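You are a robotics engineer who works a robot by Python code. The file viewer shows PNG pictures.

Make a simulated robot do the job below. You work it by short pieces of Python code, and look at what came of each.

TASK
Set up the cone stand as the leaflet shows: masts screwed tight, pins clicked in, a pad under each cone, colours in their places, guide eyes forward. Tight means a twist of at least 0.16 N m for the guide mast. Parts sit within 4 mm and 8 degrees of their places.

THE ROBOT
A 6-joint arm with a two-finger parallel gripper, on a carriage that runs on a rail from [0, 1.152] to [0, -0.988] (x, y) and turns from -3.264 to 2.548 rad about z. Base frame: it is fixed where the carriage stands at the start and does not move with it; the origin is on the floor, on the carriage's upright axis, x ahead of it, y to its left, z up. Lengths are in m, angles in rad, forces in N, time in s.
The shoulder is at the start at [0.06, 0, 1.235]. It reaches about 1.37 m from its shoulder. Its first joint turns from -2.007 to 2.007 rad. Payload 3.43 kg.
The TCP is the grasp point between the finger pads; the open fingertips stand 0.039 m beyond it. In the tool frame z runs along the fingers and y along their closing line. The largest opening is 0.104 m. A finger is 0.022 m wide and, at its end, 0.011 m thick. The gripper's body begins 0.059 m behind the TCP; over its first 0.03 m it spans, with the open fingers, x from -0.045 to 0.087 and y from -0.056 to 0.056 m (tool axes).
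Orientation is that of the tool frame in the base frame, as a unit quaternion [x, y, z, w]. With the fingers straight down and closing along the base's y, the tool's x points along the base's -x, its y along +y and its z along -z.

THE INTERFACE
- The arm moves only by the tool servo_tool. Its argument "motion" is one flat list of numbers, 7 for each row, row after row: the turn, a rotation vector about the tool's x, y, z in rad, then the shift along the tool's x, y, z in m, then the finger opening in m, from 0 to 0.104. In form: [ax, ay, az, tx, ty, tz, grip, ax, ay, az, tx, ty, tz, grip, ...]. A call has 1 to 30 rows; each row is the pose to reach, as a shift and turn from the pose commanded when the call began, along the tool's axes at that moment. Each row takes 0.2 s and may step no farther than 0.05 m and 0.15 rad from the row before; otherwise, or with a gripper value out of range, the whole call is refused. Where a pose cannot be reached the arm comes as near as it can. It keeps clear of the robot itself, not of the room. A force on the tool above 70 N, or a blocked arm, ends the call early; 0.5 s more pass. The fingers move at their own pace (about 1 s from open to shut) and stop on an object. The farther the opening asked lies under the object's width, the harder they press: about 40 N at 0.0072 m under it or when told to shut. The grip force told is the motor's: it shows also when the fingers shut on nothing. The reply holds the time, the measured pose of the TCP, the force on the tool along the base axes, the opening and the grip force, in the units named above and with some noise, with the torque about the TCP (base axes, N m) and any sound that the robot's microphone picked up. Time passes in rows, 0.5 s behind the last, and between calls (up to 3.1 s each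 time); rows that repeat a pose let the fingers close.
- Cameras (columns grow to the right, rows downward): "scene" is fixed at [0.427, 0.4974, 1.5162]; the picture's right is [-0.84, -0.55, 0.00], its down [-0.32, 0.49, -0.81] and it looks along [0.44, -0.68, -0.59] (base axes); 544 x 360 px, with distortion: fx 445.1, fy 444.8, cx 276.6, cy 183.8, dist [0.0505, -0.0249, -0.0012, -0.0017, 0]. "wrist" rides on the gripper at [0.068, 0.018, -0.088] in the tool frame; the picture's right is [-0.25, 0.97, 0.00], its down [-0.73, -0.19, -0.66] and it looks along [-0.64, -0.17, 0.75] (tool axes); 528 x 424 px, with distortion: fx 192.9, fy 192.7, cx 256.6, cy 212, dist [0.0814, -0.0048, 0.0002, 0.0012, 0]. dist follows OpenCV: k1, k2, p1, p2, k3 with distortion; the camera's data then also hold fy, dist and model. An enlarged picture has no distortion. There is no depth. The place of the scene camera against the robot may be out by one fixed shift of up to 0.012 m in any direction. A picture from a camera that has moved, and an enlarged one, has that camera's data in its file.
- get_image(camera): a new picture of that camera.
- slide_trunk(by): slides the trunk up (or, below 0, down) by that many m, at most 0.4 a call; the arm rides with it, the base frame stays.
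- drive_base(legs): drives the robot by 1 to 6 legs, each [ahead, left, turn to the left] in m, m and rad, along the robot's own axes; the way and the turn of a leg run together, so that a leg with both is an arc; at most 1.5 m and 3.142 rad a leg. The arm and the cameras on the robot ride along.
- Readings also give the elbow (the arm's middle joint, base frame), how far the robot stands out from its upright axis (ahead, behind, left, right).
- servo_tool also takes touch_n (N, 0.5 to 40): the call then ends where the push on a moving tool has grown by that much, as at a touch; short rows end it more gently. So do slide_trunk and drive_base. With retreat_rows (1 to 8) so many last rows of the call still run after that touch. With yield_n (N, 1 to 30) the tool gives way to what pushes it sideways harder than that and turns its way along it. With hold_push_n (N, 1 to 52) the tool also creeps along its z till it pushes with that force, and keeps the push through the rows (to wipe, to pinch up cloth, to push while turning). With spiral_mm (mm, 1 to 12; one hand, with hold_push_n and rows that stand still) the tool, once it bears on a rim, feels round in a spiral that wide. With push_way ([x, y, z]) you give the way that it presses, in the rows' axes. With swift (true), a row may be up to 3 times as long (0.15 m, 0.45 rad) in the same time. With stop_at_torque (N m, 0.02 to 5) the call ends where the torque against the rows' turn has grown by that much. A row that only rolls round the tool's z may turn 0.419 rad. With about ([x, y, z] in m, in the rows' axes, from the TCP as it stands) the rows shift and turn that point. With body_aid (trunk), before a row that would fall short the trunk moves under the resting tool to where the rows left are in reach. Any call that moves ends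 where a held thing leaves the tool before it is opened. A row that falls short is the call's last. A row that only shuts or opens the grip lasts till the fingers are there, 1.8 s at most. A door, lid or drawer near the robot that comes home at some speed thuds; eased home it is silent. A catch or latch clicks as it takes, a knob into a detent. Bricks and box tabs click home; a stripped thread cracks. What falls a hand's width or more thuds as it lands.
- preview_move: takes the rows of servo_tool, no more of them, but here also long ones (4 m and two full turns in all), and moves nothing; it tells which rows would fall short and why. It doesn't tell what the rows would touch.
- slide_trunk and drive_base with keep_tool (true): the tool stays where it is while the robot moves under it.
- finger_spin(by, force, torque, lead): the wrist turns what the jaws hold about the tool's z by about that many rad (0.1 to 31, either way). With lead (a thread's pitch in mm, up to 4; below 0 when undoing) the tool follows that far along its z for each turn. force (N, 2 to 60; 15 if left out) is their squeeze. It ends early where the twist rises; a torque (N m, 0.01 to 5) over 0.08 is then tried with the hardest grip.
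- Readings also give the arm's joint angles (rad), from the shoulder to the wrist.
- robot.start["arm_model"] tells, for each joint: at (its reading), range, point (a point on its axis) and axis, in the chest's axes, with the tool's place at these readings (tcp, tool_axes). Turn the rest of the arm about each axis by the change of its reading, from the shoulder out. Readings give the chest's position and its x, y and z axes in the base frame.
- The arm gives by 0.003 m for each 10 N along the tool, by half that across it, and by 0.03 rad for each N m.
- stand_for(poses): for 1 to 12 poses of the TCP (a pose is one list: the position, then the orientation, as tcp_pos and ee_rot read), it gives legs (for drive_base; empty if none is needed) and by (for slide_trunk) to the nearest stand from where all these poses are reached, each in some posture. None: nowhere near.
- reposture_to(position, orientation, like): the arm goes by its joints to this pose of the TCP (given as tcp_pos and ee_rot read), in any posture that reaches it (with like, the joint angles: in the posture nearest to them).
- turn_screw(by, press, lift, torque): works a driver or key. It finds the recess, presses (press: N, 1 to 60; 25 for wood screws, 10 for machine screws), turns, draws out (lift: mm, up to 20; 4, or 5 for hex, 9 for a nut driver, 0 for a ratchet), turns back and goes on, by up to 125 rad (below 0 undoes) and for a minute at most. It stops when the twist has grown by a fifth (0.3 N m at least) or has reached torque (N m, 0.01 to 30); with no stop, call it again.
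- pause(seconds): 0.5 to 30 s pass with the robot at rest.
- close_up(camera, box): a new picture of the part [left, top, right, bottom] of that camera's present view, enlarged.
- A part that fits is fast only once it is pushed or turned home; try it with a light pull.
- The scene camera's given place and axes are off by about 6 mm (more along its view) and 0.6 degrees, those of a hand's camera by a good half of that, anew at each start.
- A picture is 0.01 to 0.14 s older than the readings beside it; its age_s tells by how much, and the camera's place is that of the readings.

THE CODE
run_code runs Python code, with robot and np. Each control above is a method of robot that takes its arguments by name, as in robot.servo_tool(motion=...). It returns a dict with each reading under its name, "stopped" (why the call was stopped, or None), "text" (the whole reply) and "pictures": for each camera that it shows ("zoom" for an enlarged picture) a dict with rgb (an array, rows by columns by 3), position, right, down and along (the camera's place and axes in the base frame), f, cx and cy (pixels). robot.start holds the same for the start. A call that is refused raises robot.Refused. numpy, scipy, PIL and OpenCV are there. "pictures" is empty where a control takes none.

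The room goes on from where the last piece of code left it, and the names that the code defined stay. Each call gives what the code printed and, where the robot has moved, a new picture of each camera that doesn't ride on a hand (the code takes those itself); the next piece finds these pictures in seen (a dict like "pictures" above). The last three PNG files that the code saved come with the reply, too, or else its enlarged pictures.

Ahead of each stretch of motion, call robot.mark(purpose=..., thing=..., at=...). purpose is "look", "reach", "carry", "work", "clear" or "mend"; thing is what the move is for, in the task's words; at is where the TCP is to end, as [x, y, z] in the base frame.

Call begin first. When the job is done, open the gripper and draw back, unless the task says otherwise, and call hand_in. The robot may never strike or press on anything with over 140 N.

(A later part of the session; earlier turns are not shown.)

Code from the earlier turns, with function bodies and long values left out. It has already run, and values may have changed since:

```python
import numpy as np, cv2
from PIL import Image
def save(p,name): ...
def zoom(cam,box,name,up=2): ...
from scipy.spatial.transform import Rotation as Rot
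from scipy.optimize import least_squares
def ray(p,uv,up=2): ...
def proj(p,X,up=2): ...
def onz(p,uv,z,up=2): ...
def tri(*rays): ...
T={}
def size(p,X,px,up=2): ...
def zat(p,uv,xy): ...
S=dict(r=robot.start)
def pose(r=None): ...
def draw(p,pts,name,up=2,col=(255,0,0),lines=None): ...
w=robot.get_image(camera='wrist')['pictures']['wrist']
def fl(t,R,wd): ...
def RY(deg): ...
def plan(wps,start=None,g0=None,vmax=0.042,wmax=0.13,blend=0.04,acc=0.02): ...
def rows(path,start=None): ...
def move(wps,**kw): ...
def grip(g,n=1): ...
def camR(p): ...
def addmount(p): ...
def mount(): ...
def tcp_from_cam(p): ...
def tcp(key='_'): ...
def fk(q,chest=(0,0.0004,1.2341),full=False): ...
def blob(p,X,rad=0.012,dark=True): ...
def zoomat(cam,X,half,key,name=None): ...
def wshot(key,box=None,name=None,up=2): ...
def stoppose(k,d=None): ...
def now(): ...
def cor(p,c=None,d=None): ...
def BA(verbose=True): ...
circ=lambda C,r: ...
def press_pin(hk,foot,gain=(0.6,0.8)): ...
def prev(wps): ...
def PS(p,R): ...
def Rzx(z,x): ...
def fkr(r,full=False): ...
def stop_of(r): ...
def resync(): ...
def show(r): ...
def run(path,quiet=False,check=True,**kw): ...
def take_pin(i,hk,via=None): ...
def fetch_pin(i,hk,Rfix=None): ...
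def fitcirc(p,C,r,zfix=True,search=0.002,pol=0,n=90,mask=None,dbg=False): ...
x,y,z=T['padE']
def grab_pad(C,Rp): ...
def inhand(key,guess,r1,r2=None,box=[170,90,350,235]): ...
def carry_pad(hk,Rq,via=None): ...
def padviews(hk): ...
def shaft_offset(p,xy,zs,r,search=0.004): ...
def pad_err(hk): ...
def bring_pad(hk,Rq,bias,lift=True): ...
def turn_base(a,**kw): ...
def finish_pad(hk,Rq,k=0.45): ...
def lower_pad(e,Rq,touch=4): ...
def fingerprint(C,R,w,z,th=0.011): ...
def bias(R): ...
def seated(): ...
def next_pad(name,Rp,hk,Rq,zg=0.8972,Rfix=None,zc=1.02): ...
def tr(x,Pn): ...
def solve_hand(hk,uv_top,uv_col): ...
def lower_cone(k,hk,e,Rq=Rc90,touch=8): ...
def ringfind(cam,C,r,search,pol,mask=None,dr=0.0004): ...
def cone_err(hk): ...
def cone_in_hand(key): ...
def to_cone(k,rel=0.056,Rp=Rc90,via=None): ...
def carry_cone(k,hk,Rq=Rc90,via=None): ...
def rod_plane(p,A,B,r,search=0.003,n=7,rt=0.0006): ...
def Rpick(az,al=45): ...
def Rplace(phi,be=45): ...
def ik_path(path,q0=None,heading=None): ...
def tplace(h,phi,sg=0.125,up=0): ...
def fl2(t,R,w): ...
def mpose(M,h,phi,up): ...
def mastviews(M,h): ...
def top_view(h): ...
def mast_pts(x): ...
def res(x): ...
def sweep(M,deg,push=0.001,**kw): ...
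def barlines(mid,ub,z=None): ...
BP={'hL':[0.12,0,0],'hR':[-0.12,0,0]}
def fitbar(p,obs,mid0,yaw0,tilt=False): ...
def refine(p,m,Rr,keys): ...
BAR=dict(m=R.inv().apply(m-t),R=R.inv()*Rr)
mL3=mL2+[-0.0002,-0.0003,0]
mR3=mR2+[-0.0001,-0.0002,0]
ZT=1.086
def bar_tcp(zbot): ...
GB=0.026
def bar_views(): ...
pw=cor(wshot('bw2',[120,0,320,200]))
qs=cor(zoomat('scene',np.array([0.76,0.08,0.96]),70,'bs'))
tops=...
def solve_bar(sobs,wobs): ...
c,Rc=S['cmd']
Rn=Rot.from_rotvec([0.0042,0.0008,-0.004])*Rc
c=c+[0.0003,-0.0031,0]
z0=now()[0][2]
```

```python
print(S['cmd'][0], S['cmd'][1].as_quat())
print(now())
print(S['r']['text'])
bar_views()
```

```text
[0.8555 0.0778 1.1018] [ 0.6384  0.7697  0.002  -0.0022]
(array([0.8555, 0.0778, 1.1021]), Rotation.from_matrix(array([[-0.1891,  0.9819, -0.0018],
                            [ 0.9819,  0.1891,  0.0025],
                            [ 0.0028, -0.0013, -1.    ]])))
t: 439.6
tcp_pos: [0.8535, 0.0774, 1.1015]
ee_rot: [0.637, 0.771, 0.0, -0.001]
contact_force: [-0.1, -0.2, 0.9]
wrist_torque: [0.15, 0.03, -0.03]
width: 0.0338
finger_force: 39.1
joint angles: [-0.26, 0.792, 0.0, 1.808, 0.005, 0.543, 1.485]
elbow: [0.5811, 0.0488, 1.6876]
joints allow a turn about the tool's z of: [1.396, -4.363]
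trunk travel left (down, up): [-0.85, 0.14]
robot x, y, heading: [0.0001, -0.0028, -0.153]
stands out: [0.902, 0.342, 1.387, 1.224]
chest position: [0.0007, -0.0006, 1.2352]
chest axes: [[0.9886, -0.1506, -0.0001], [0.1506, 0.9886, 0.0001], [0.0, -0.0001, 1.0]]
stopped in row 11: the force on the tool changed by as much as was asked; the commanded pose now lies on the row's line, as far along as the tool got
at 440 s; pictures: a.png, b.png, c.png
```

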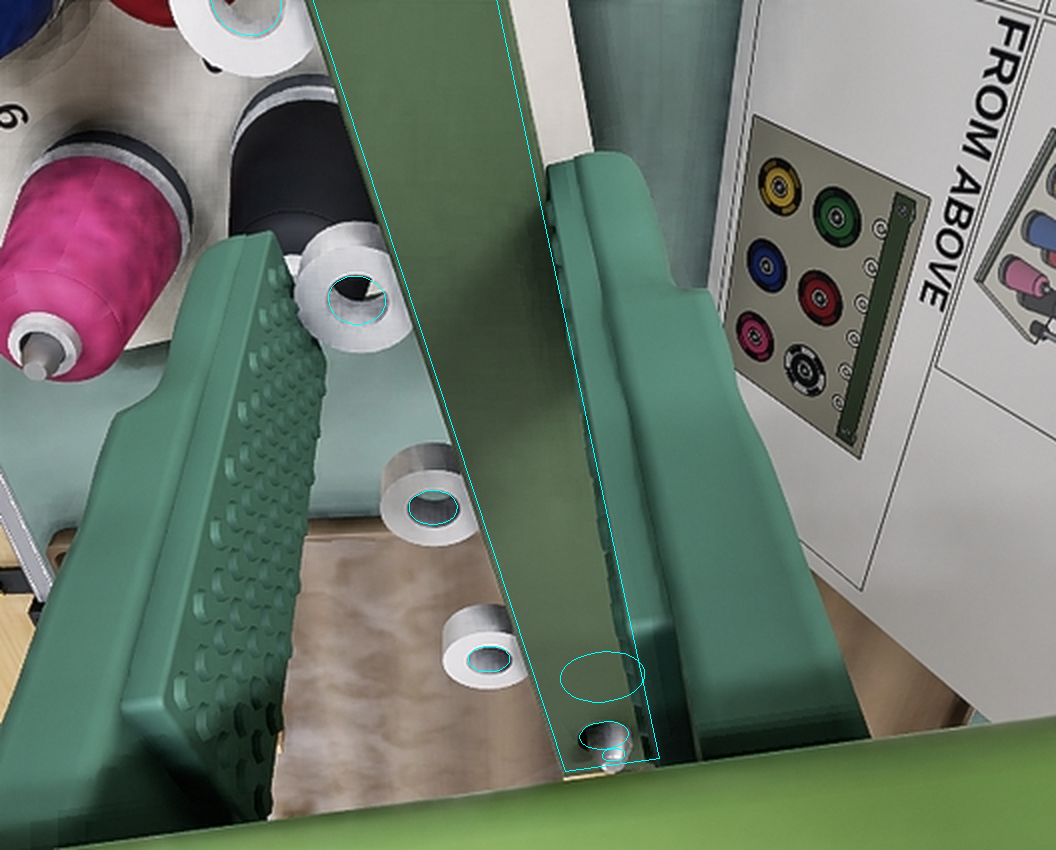

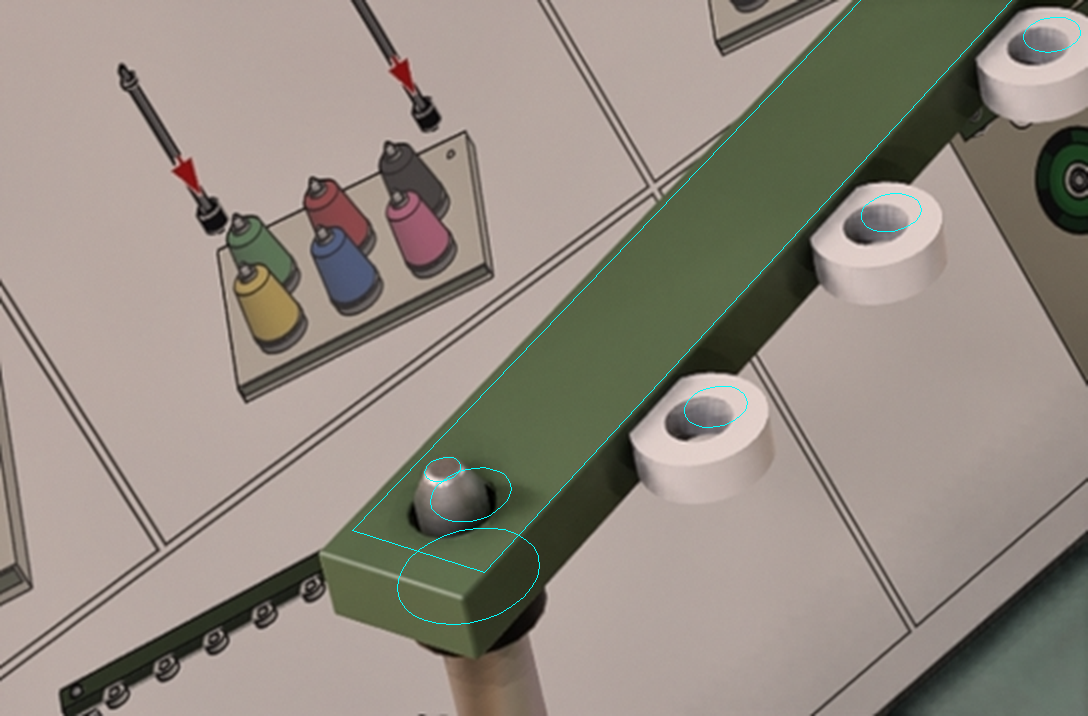

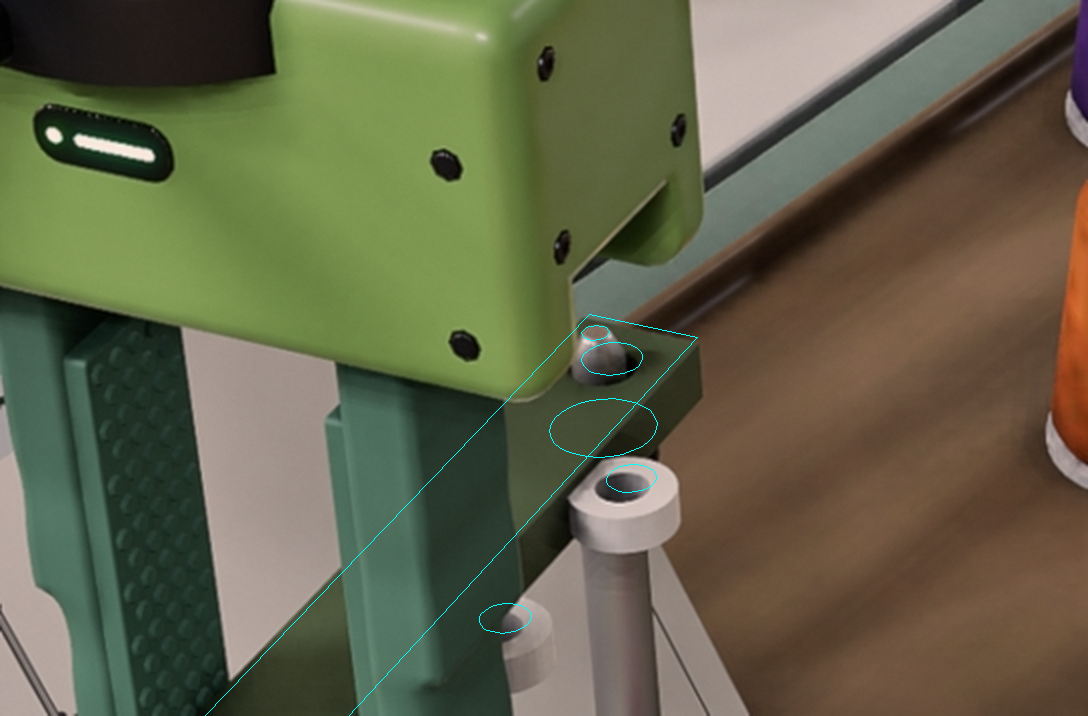

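```python
p0,R0=S['cmd']
robot.mark(purpose='work',thing='guide bar',at=[float(p0[0]),float(p0[1]),float(p0[2]-0.004)])
r=run([(p0-[0,0,0.001*k],R0,GB) for k in range(1,7)],touch_n=12)
print(r['text'])
_=bar_views()
```

```text
t 441.5 fk [0.8555 0.0777 1.102 ] rot [-0.2   0.05  0.24] F [-0.6, -0.7, -1.2] T [0.0, -0.03, 0.01] w 0.0338 39.2 stop: stopped in row 6: the force on the tool changed by as much as was aske
   fk-cmd mm [-0.1 -0.1 -0.4]
t: 441.5
tcp_pos: [0.8536, 0.0776, 1.1015]
ee_rot: [0.638, 0.77, 0.001, -0.002]
contact_force: [-0.6, -0.7, -1.2]
wrist_torque: [0.0, -0.03, 0.01]
width: 0.0338
finger_force: 39.2
joint angles: [-0.26, 0.792, 0.0, 1.808, 0.005, 0.543, 1.485]
elbow: [0.5811, 0.0488, 1.6876]
joints allow a turn about the tool's z of: [1.396, -4.363]
trunk travel left (down, up): [-0.85, 0.14]
robot x, y, heading: [0.0001, -0.0028, -0.153]
stands out: [0.902, 0.342, 1.387, 1.224]
chest position: [0.0007, -0.0006, 1.2351]
chest axes: [[0.9886, -0.1507, 0.0], [0.1507, 0.9886, 0.0], [0.0, 0.0, 1.0]]
stopped in row 6: the force on the tool changed by as much as was asked; the commanded pose now lies on the row's line, as far along as the tool got
at 441 s; pictures: scene, a.png, b.png, c.png
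```

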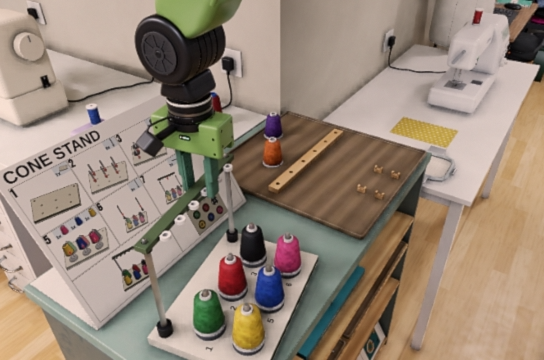

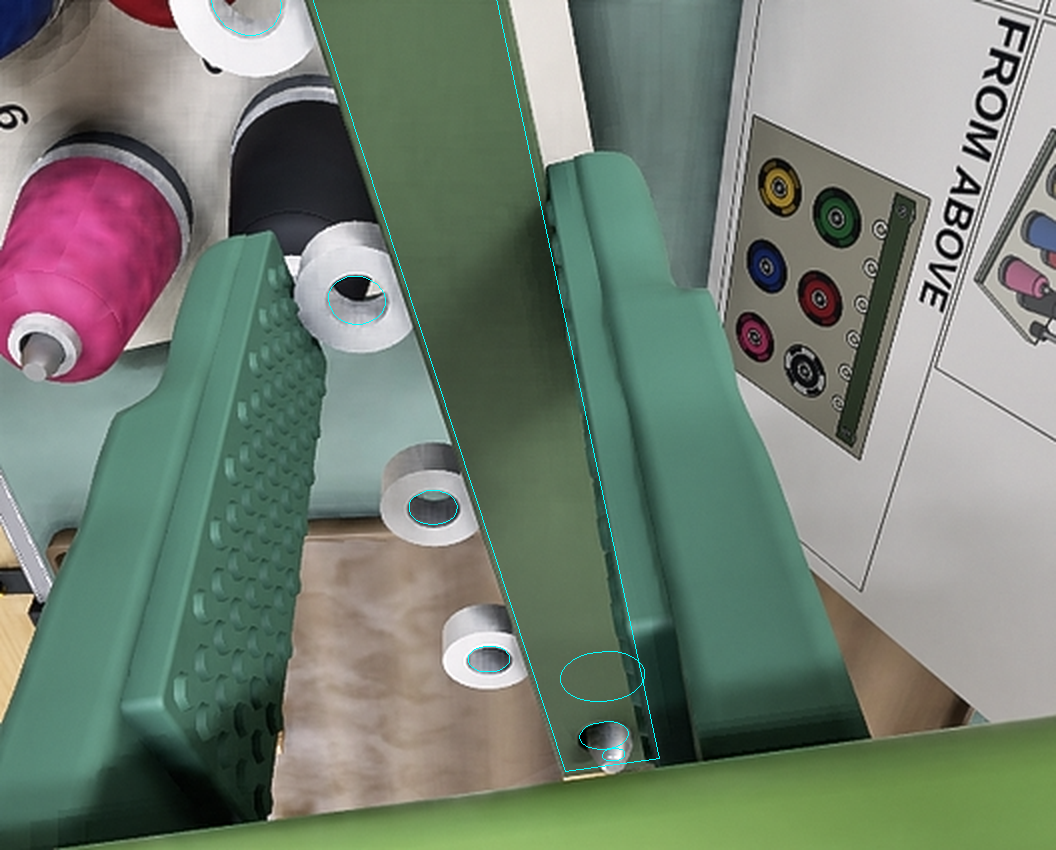

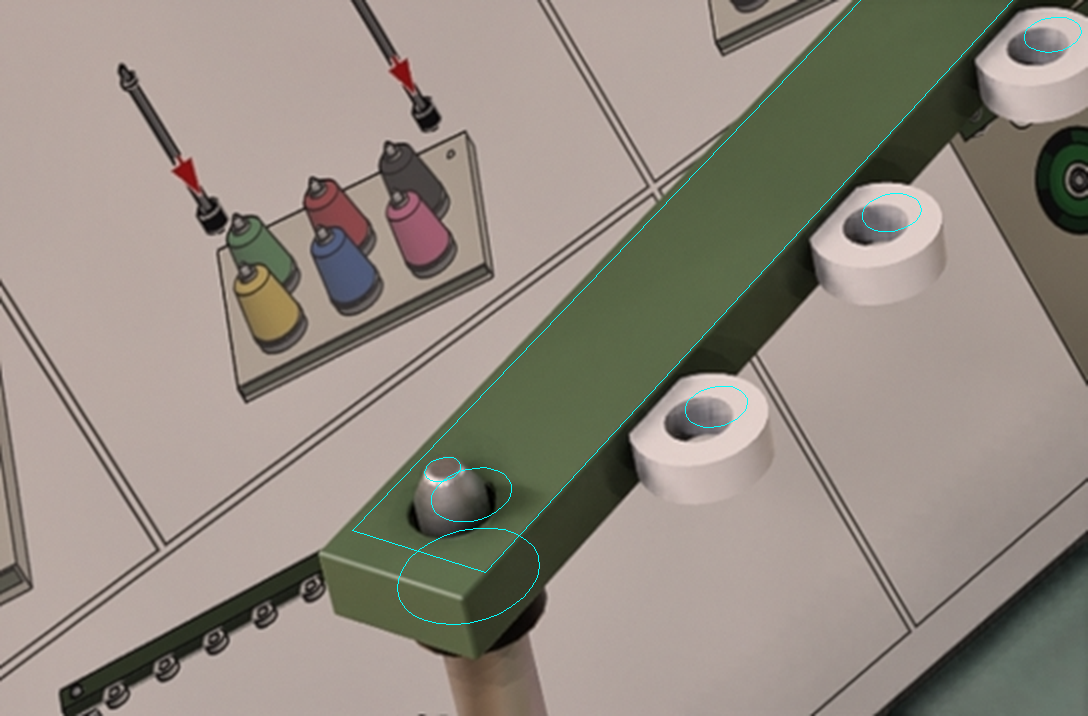

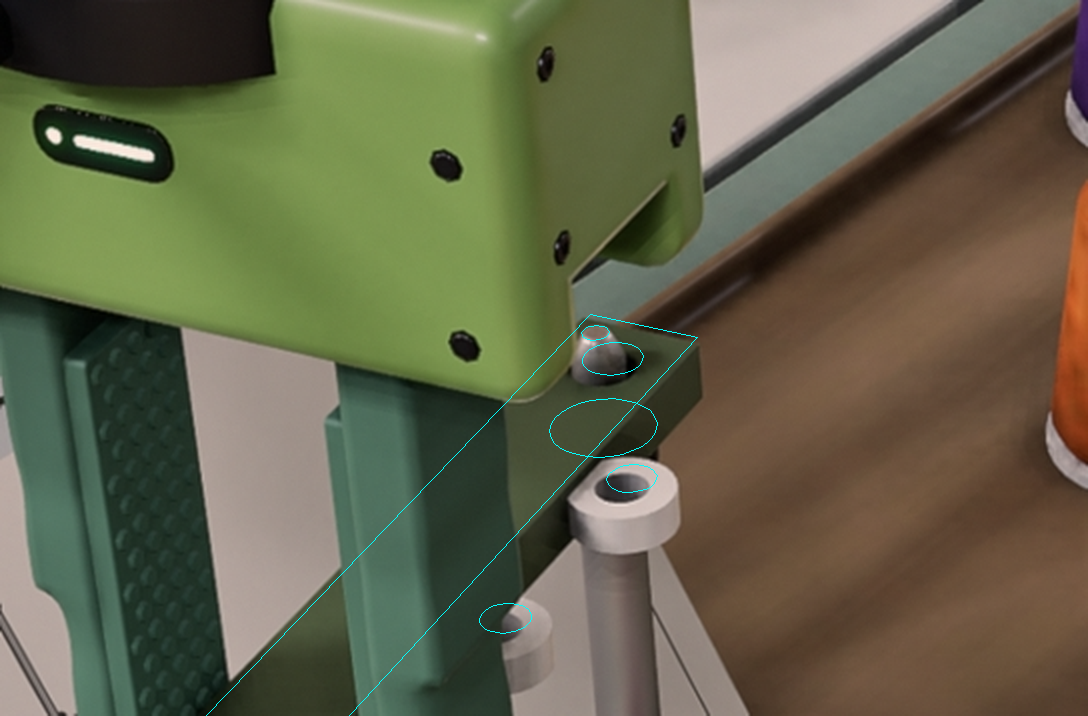

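```python
p0,R0=S['cmd']
end=np.array([0.66,0.0,1.24])
robot.mark(purpose='clear',thing='guide bar',at=end.tolist())
path=[(p0,R0,0.05)]
S_backup=S['cmd']
rest=plan([(p0+[0,0,0.075],R0,0.05),(end,R0,0.09)])
rest=[(a,b,max(g,0.05)) for a,b,g in rest]
path+=rest
for a,b,g in path: print(np.round(a,4),round(g,4))
print(robot.preview_move(motion=rows(path))['text'])
```

```text
[0.8556 0.0778 1.1024] 0.05
[0.8556 0.0778 1.1182] 0.05
[0.8547 0.0774 1.1518] 0.05
[0.8398 0.0715 1.1788] 0.0526
[0.8085 0.0591 1.1925] 0.0596
[0.7739 0.0453 1.2035] 0.0667
[0.7393 0.0316 1.2146] 0.0738
[0.7048 0.0178 1.2257] 0.0808
[0.6741 0.0056 1.2355] 0.0871
[0.66 0.   1.24] 0.09
every row is in reach
at 441 s; pictures: scene
```

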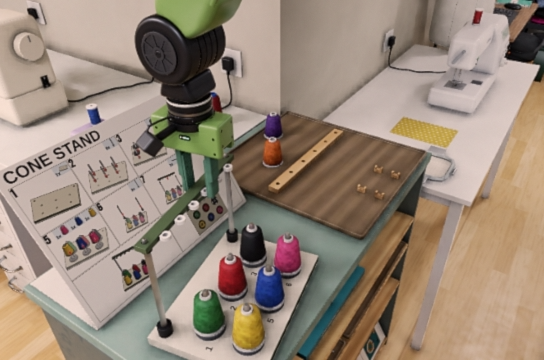

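```python
r=run(path)
print(r['text'])
a=robot.close_up(camera='scene',box=[110,140,340,360])
b=robot.close_up(camera='scene',box=[115,215,205,295])
c=robot.close_up(camera='scene',box=[185,140,265,210])
```

```text
t 444.5 fk [ 0.6572 -0.0016  1.2385] rot [-0.2  -0.14  0.23] F [0.1, 0.1, -0.7] T [0.0, 0.02, -0.01] w 0.0895 0.1 stop: 
   fk-cmd mm [-2.8 -1.6 -1.5]
t: 444.5
tcp_pos: [0.6566, -0.0, 1.2383]
ee_rot: [0.637, 0.771, 0.002, 0.001]
contact_force: [0.1, 0.1, -0.7]
wrist_torque: [0.0, 0.02, -0.01]
width: 0.0895
finger_force: 0.1
joint angles: [-0.164, 0.447, 0.0, 2.206, 0.005, 0.487, 1.389]
elbow: [0.3993, -0.0053, 1.8346]
joints allow a turn about the tool's z of: [1.571, -4.363]
trunk travel left (down, up): [-0.85, 0.14]
robot x, y, heading: [0.0001, -0.0028, -0.153]
stands out: [0.714, 0.342, 1.387, 1.224]
chest position: [0.0006, -0.0006, 1.2352]
chest axes: [[0.9886, -0.1507, 0.0001], [0.1507, 0.9886, 0.0], [-0.0001, 0.0, 1.0]]
at 444 s; pictures: scene, 605_zoom.png, 606_zoom.png, 607_zoom.png
```

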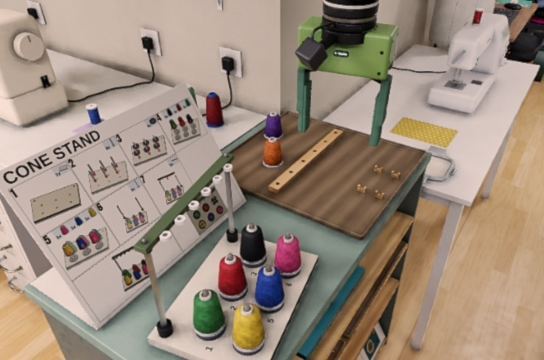

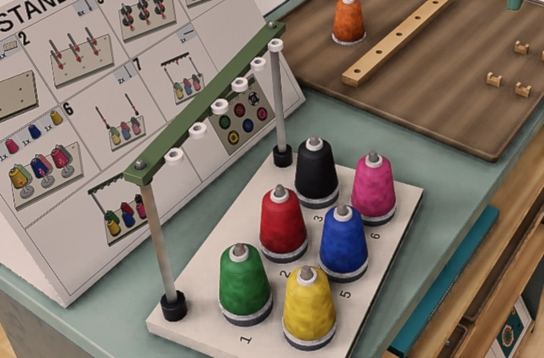

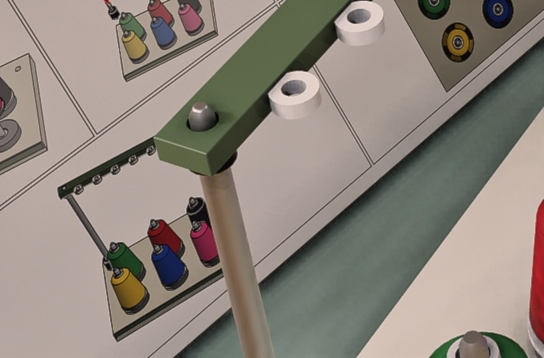

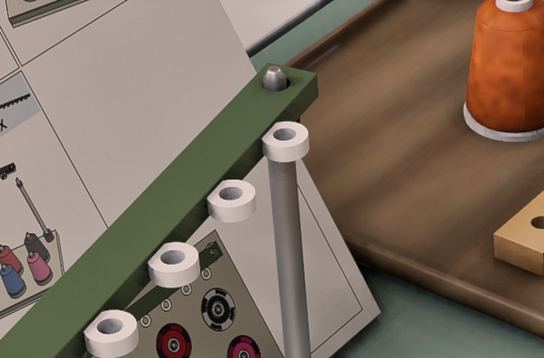

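```python
_=zoom('scene',[0,80,240,330],'f1')
_=zoom('scene',[175,215,315,360],'f2')
w=robot.get_image(camera='wrist')
from PIL import Image
def sv(cam,box,fn):
    z=robot.close_up(camera=cam,box=box)['pictures']['zoom']['rgb']
    Image.fromarray(z).resize((z.shape[1]*2,z.shape[0]*2),Image.LANCZOS).save(fn)
sv('scene',[0,90,240,300],'a.png')
sv('scene',[145,215,325,360],'b.png')
z=w['pictures']['wrist']['rgb']; Image.fromarray(z).resize((z.shape[1]*2,z.shape[0]*2),Image.LANCZOS).save('c.png')
```

```text
Traceback (most recent call last):
  File "code103", line 1, in <module>
    _=zoom('scene',[0,80,240,330],'f1')
  File "code2", line 6, in zoom
    im.save(name); return p
    ~~~~~~~^^^^^^
ValueError: unknown file extension:
at 444 s; pictures: 609_zoom.png
```

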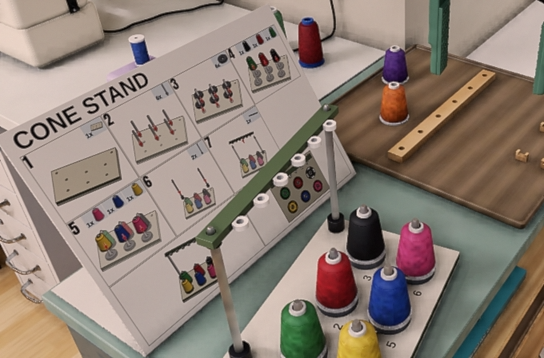

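```python
from PIL import Image
def sv(cam,box,fn):
    z=robot.close_up(camera=cam,box=box)['pictures']['zoom']['rgb']
    Image.fromarray(z).resize((z.shape[1]*2,z.shape[0]*2),Image.LANCZOS).save(fn)
sv('scene',[100,160,240,300],'a.png')
sv('scene',[145,215,325,360],'b.png')
z=robot.get_image(camera='wrist')['pictures']['wrist']['rgb']; Image.fromarray(z).resize((z.shape[1]*2,z.shape[0]*2),Image.LANCZOS).save('c.png')
```

```text
at 444 s; pictures: a.png, b.png, c.png
```

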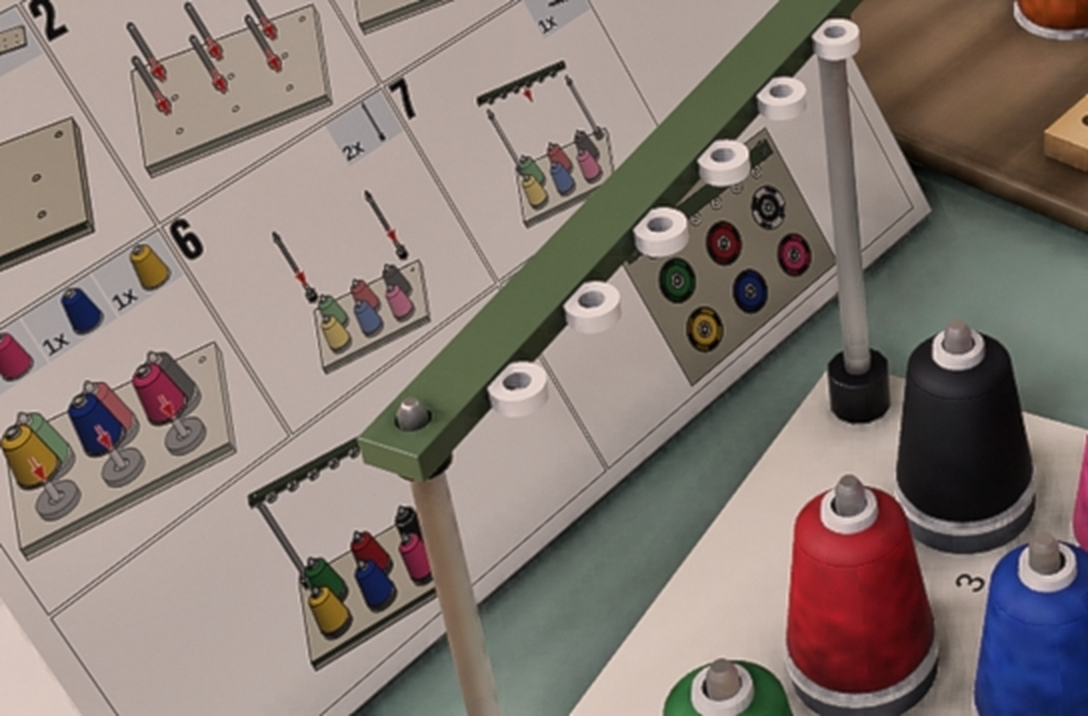

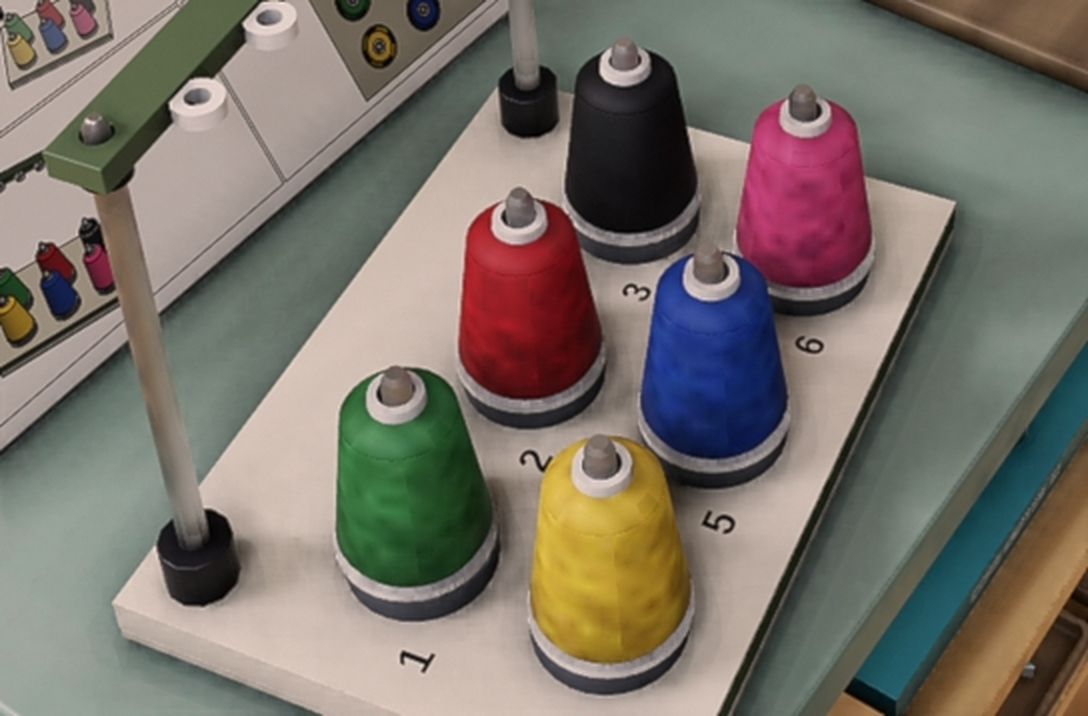

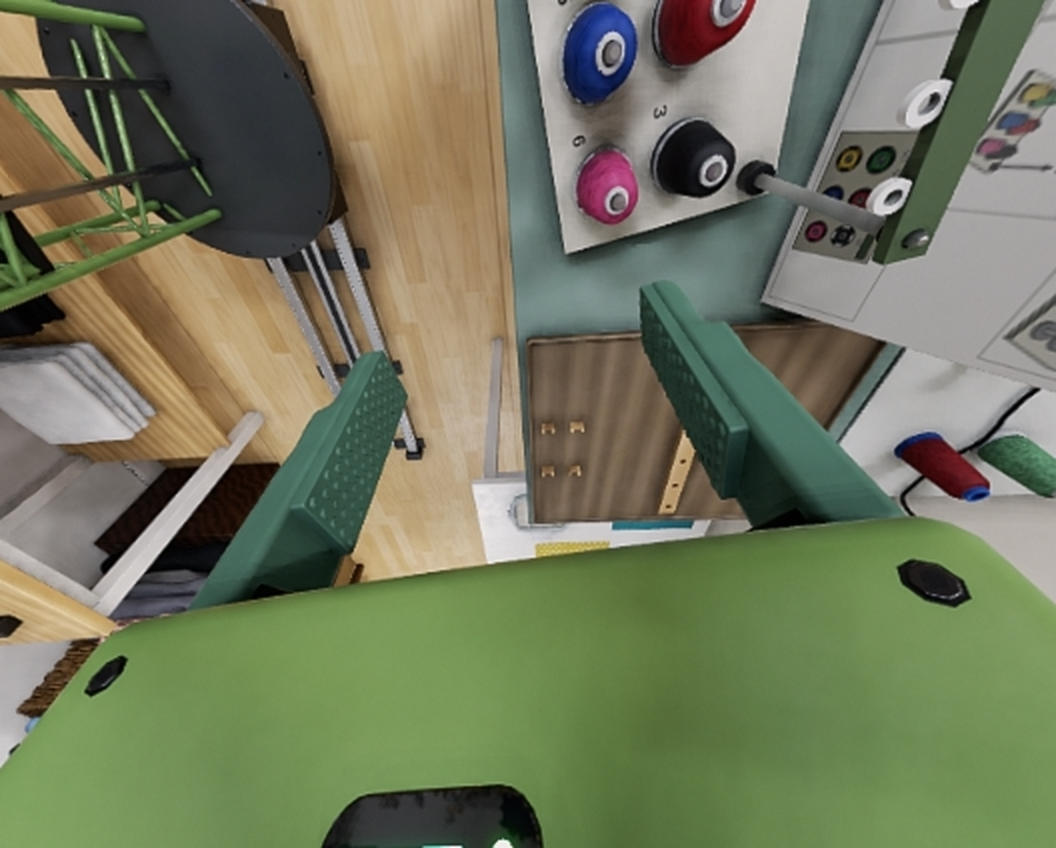

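Request:
hand_in()

```text
Handed in.
```

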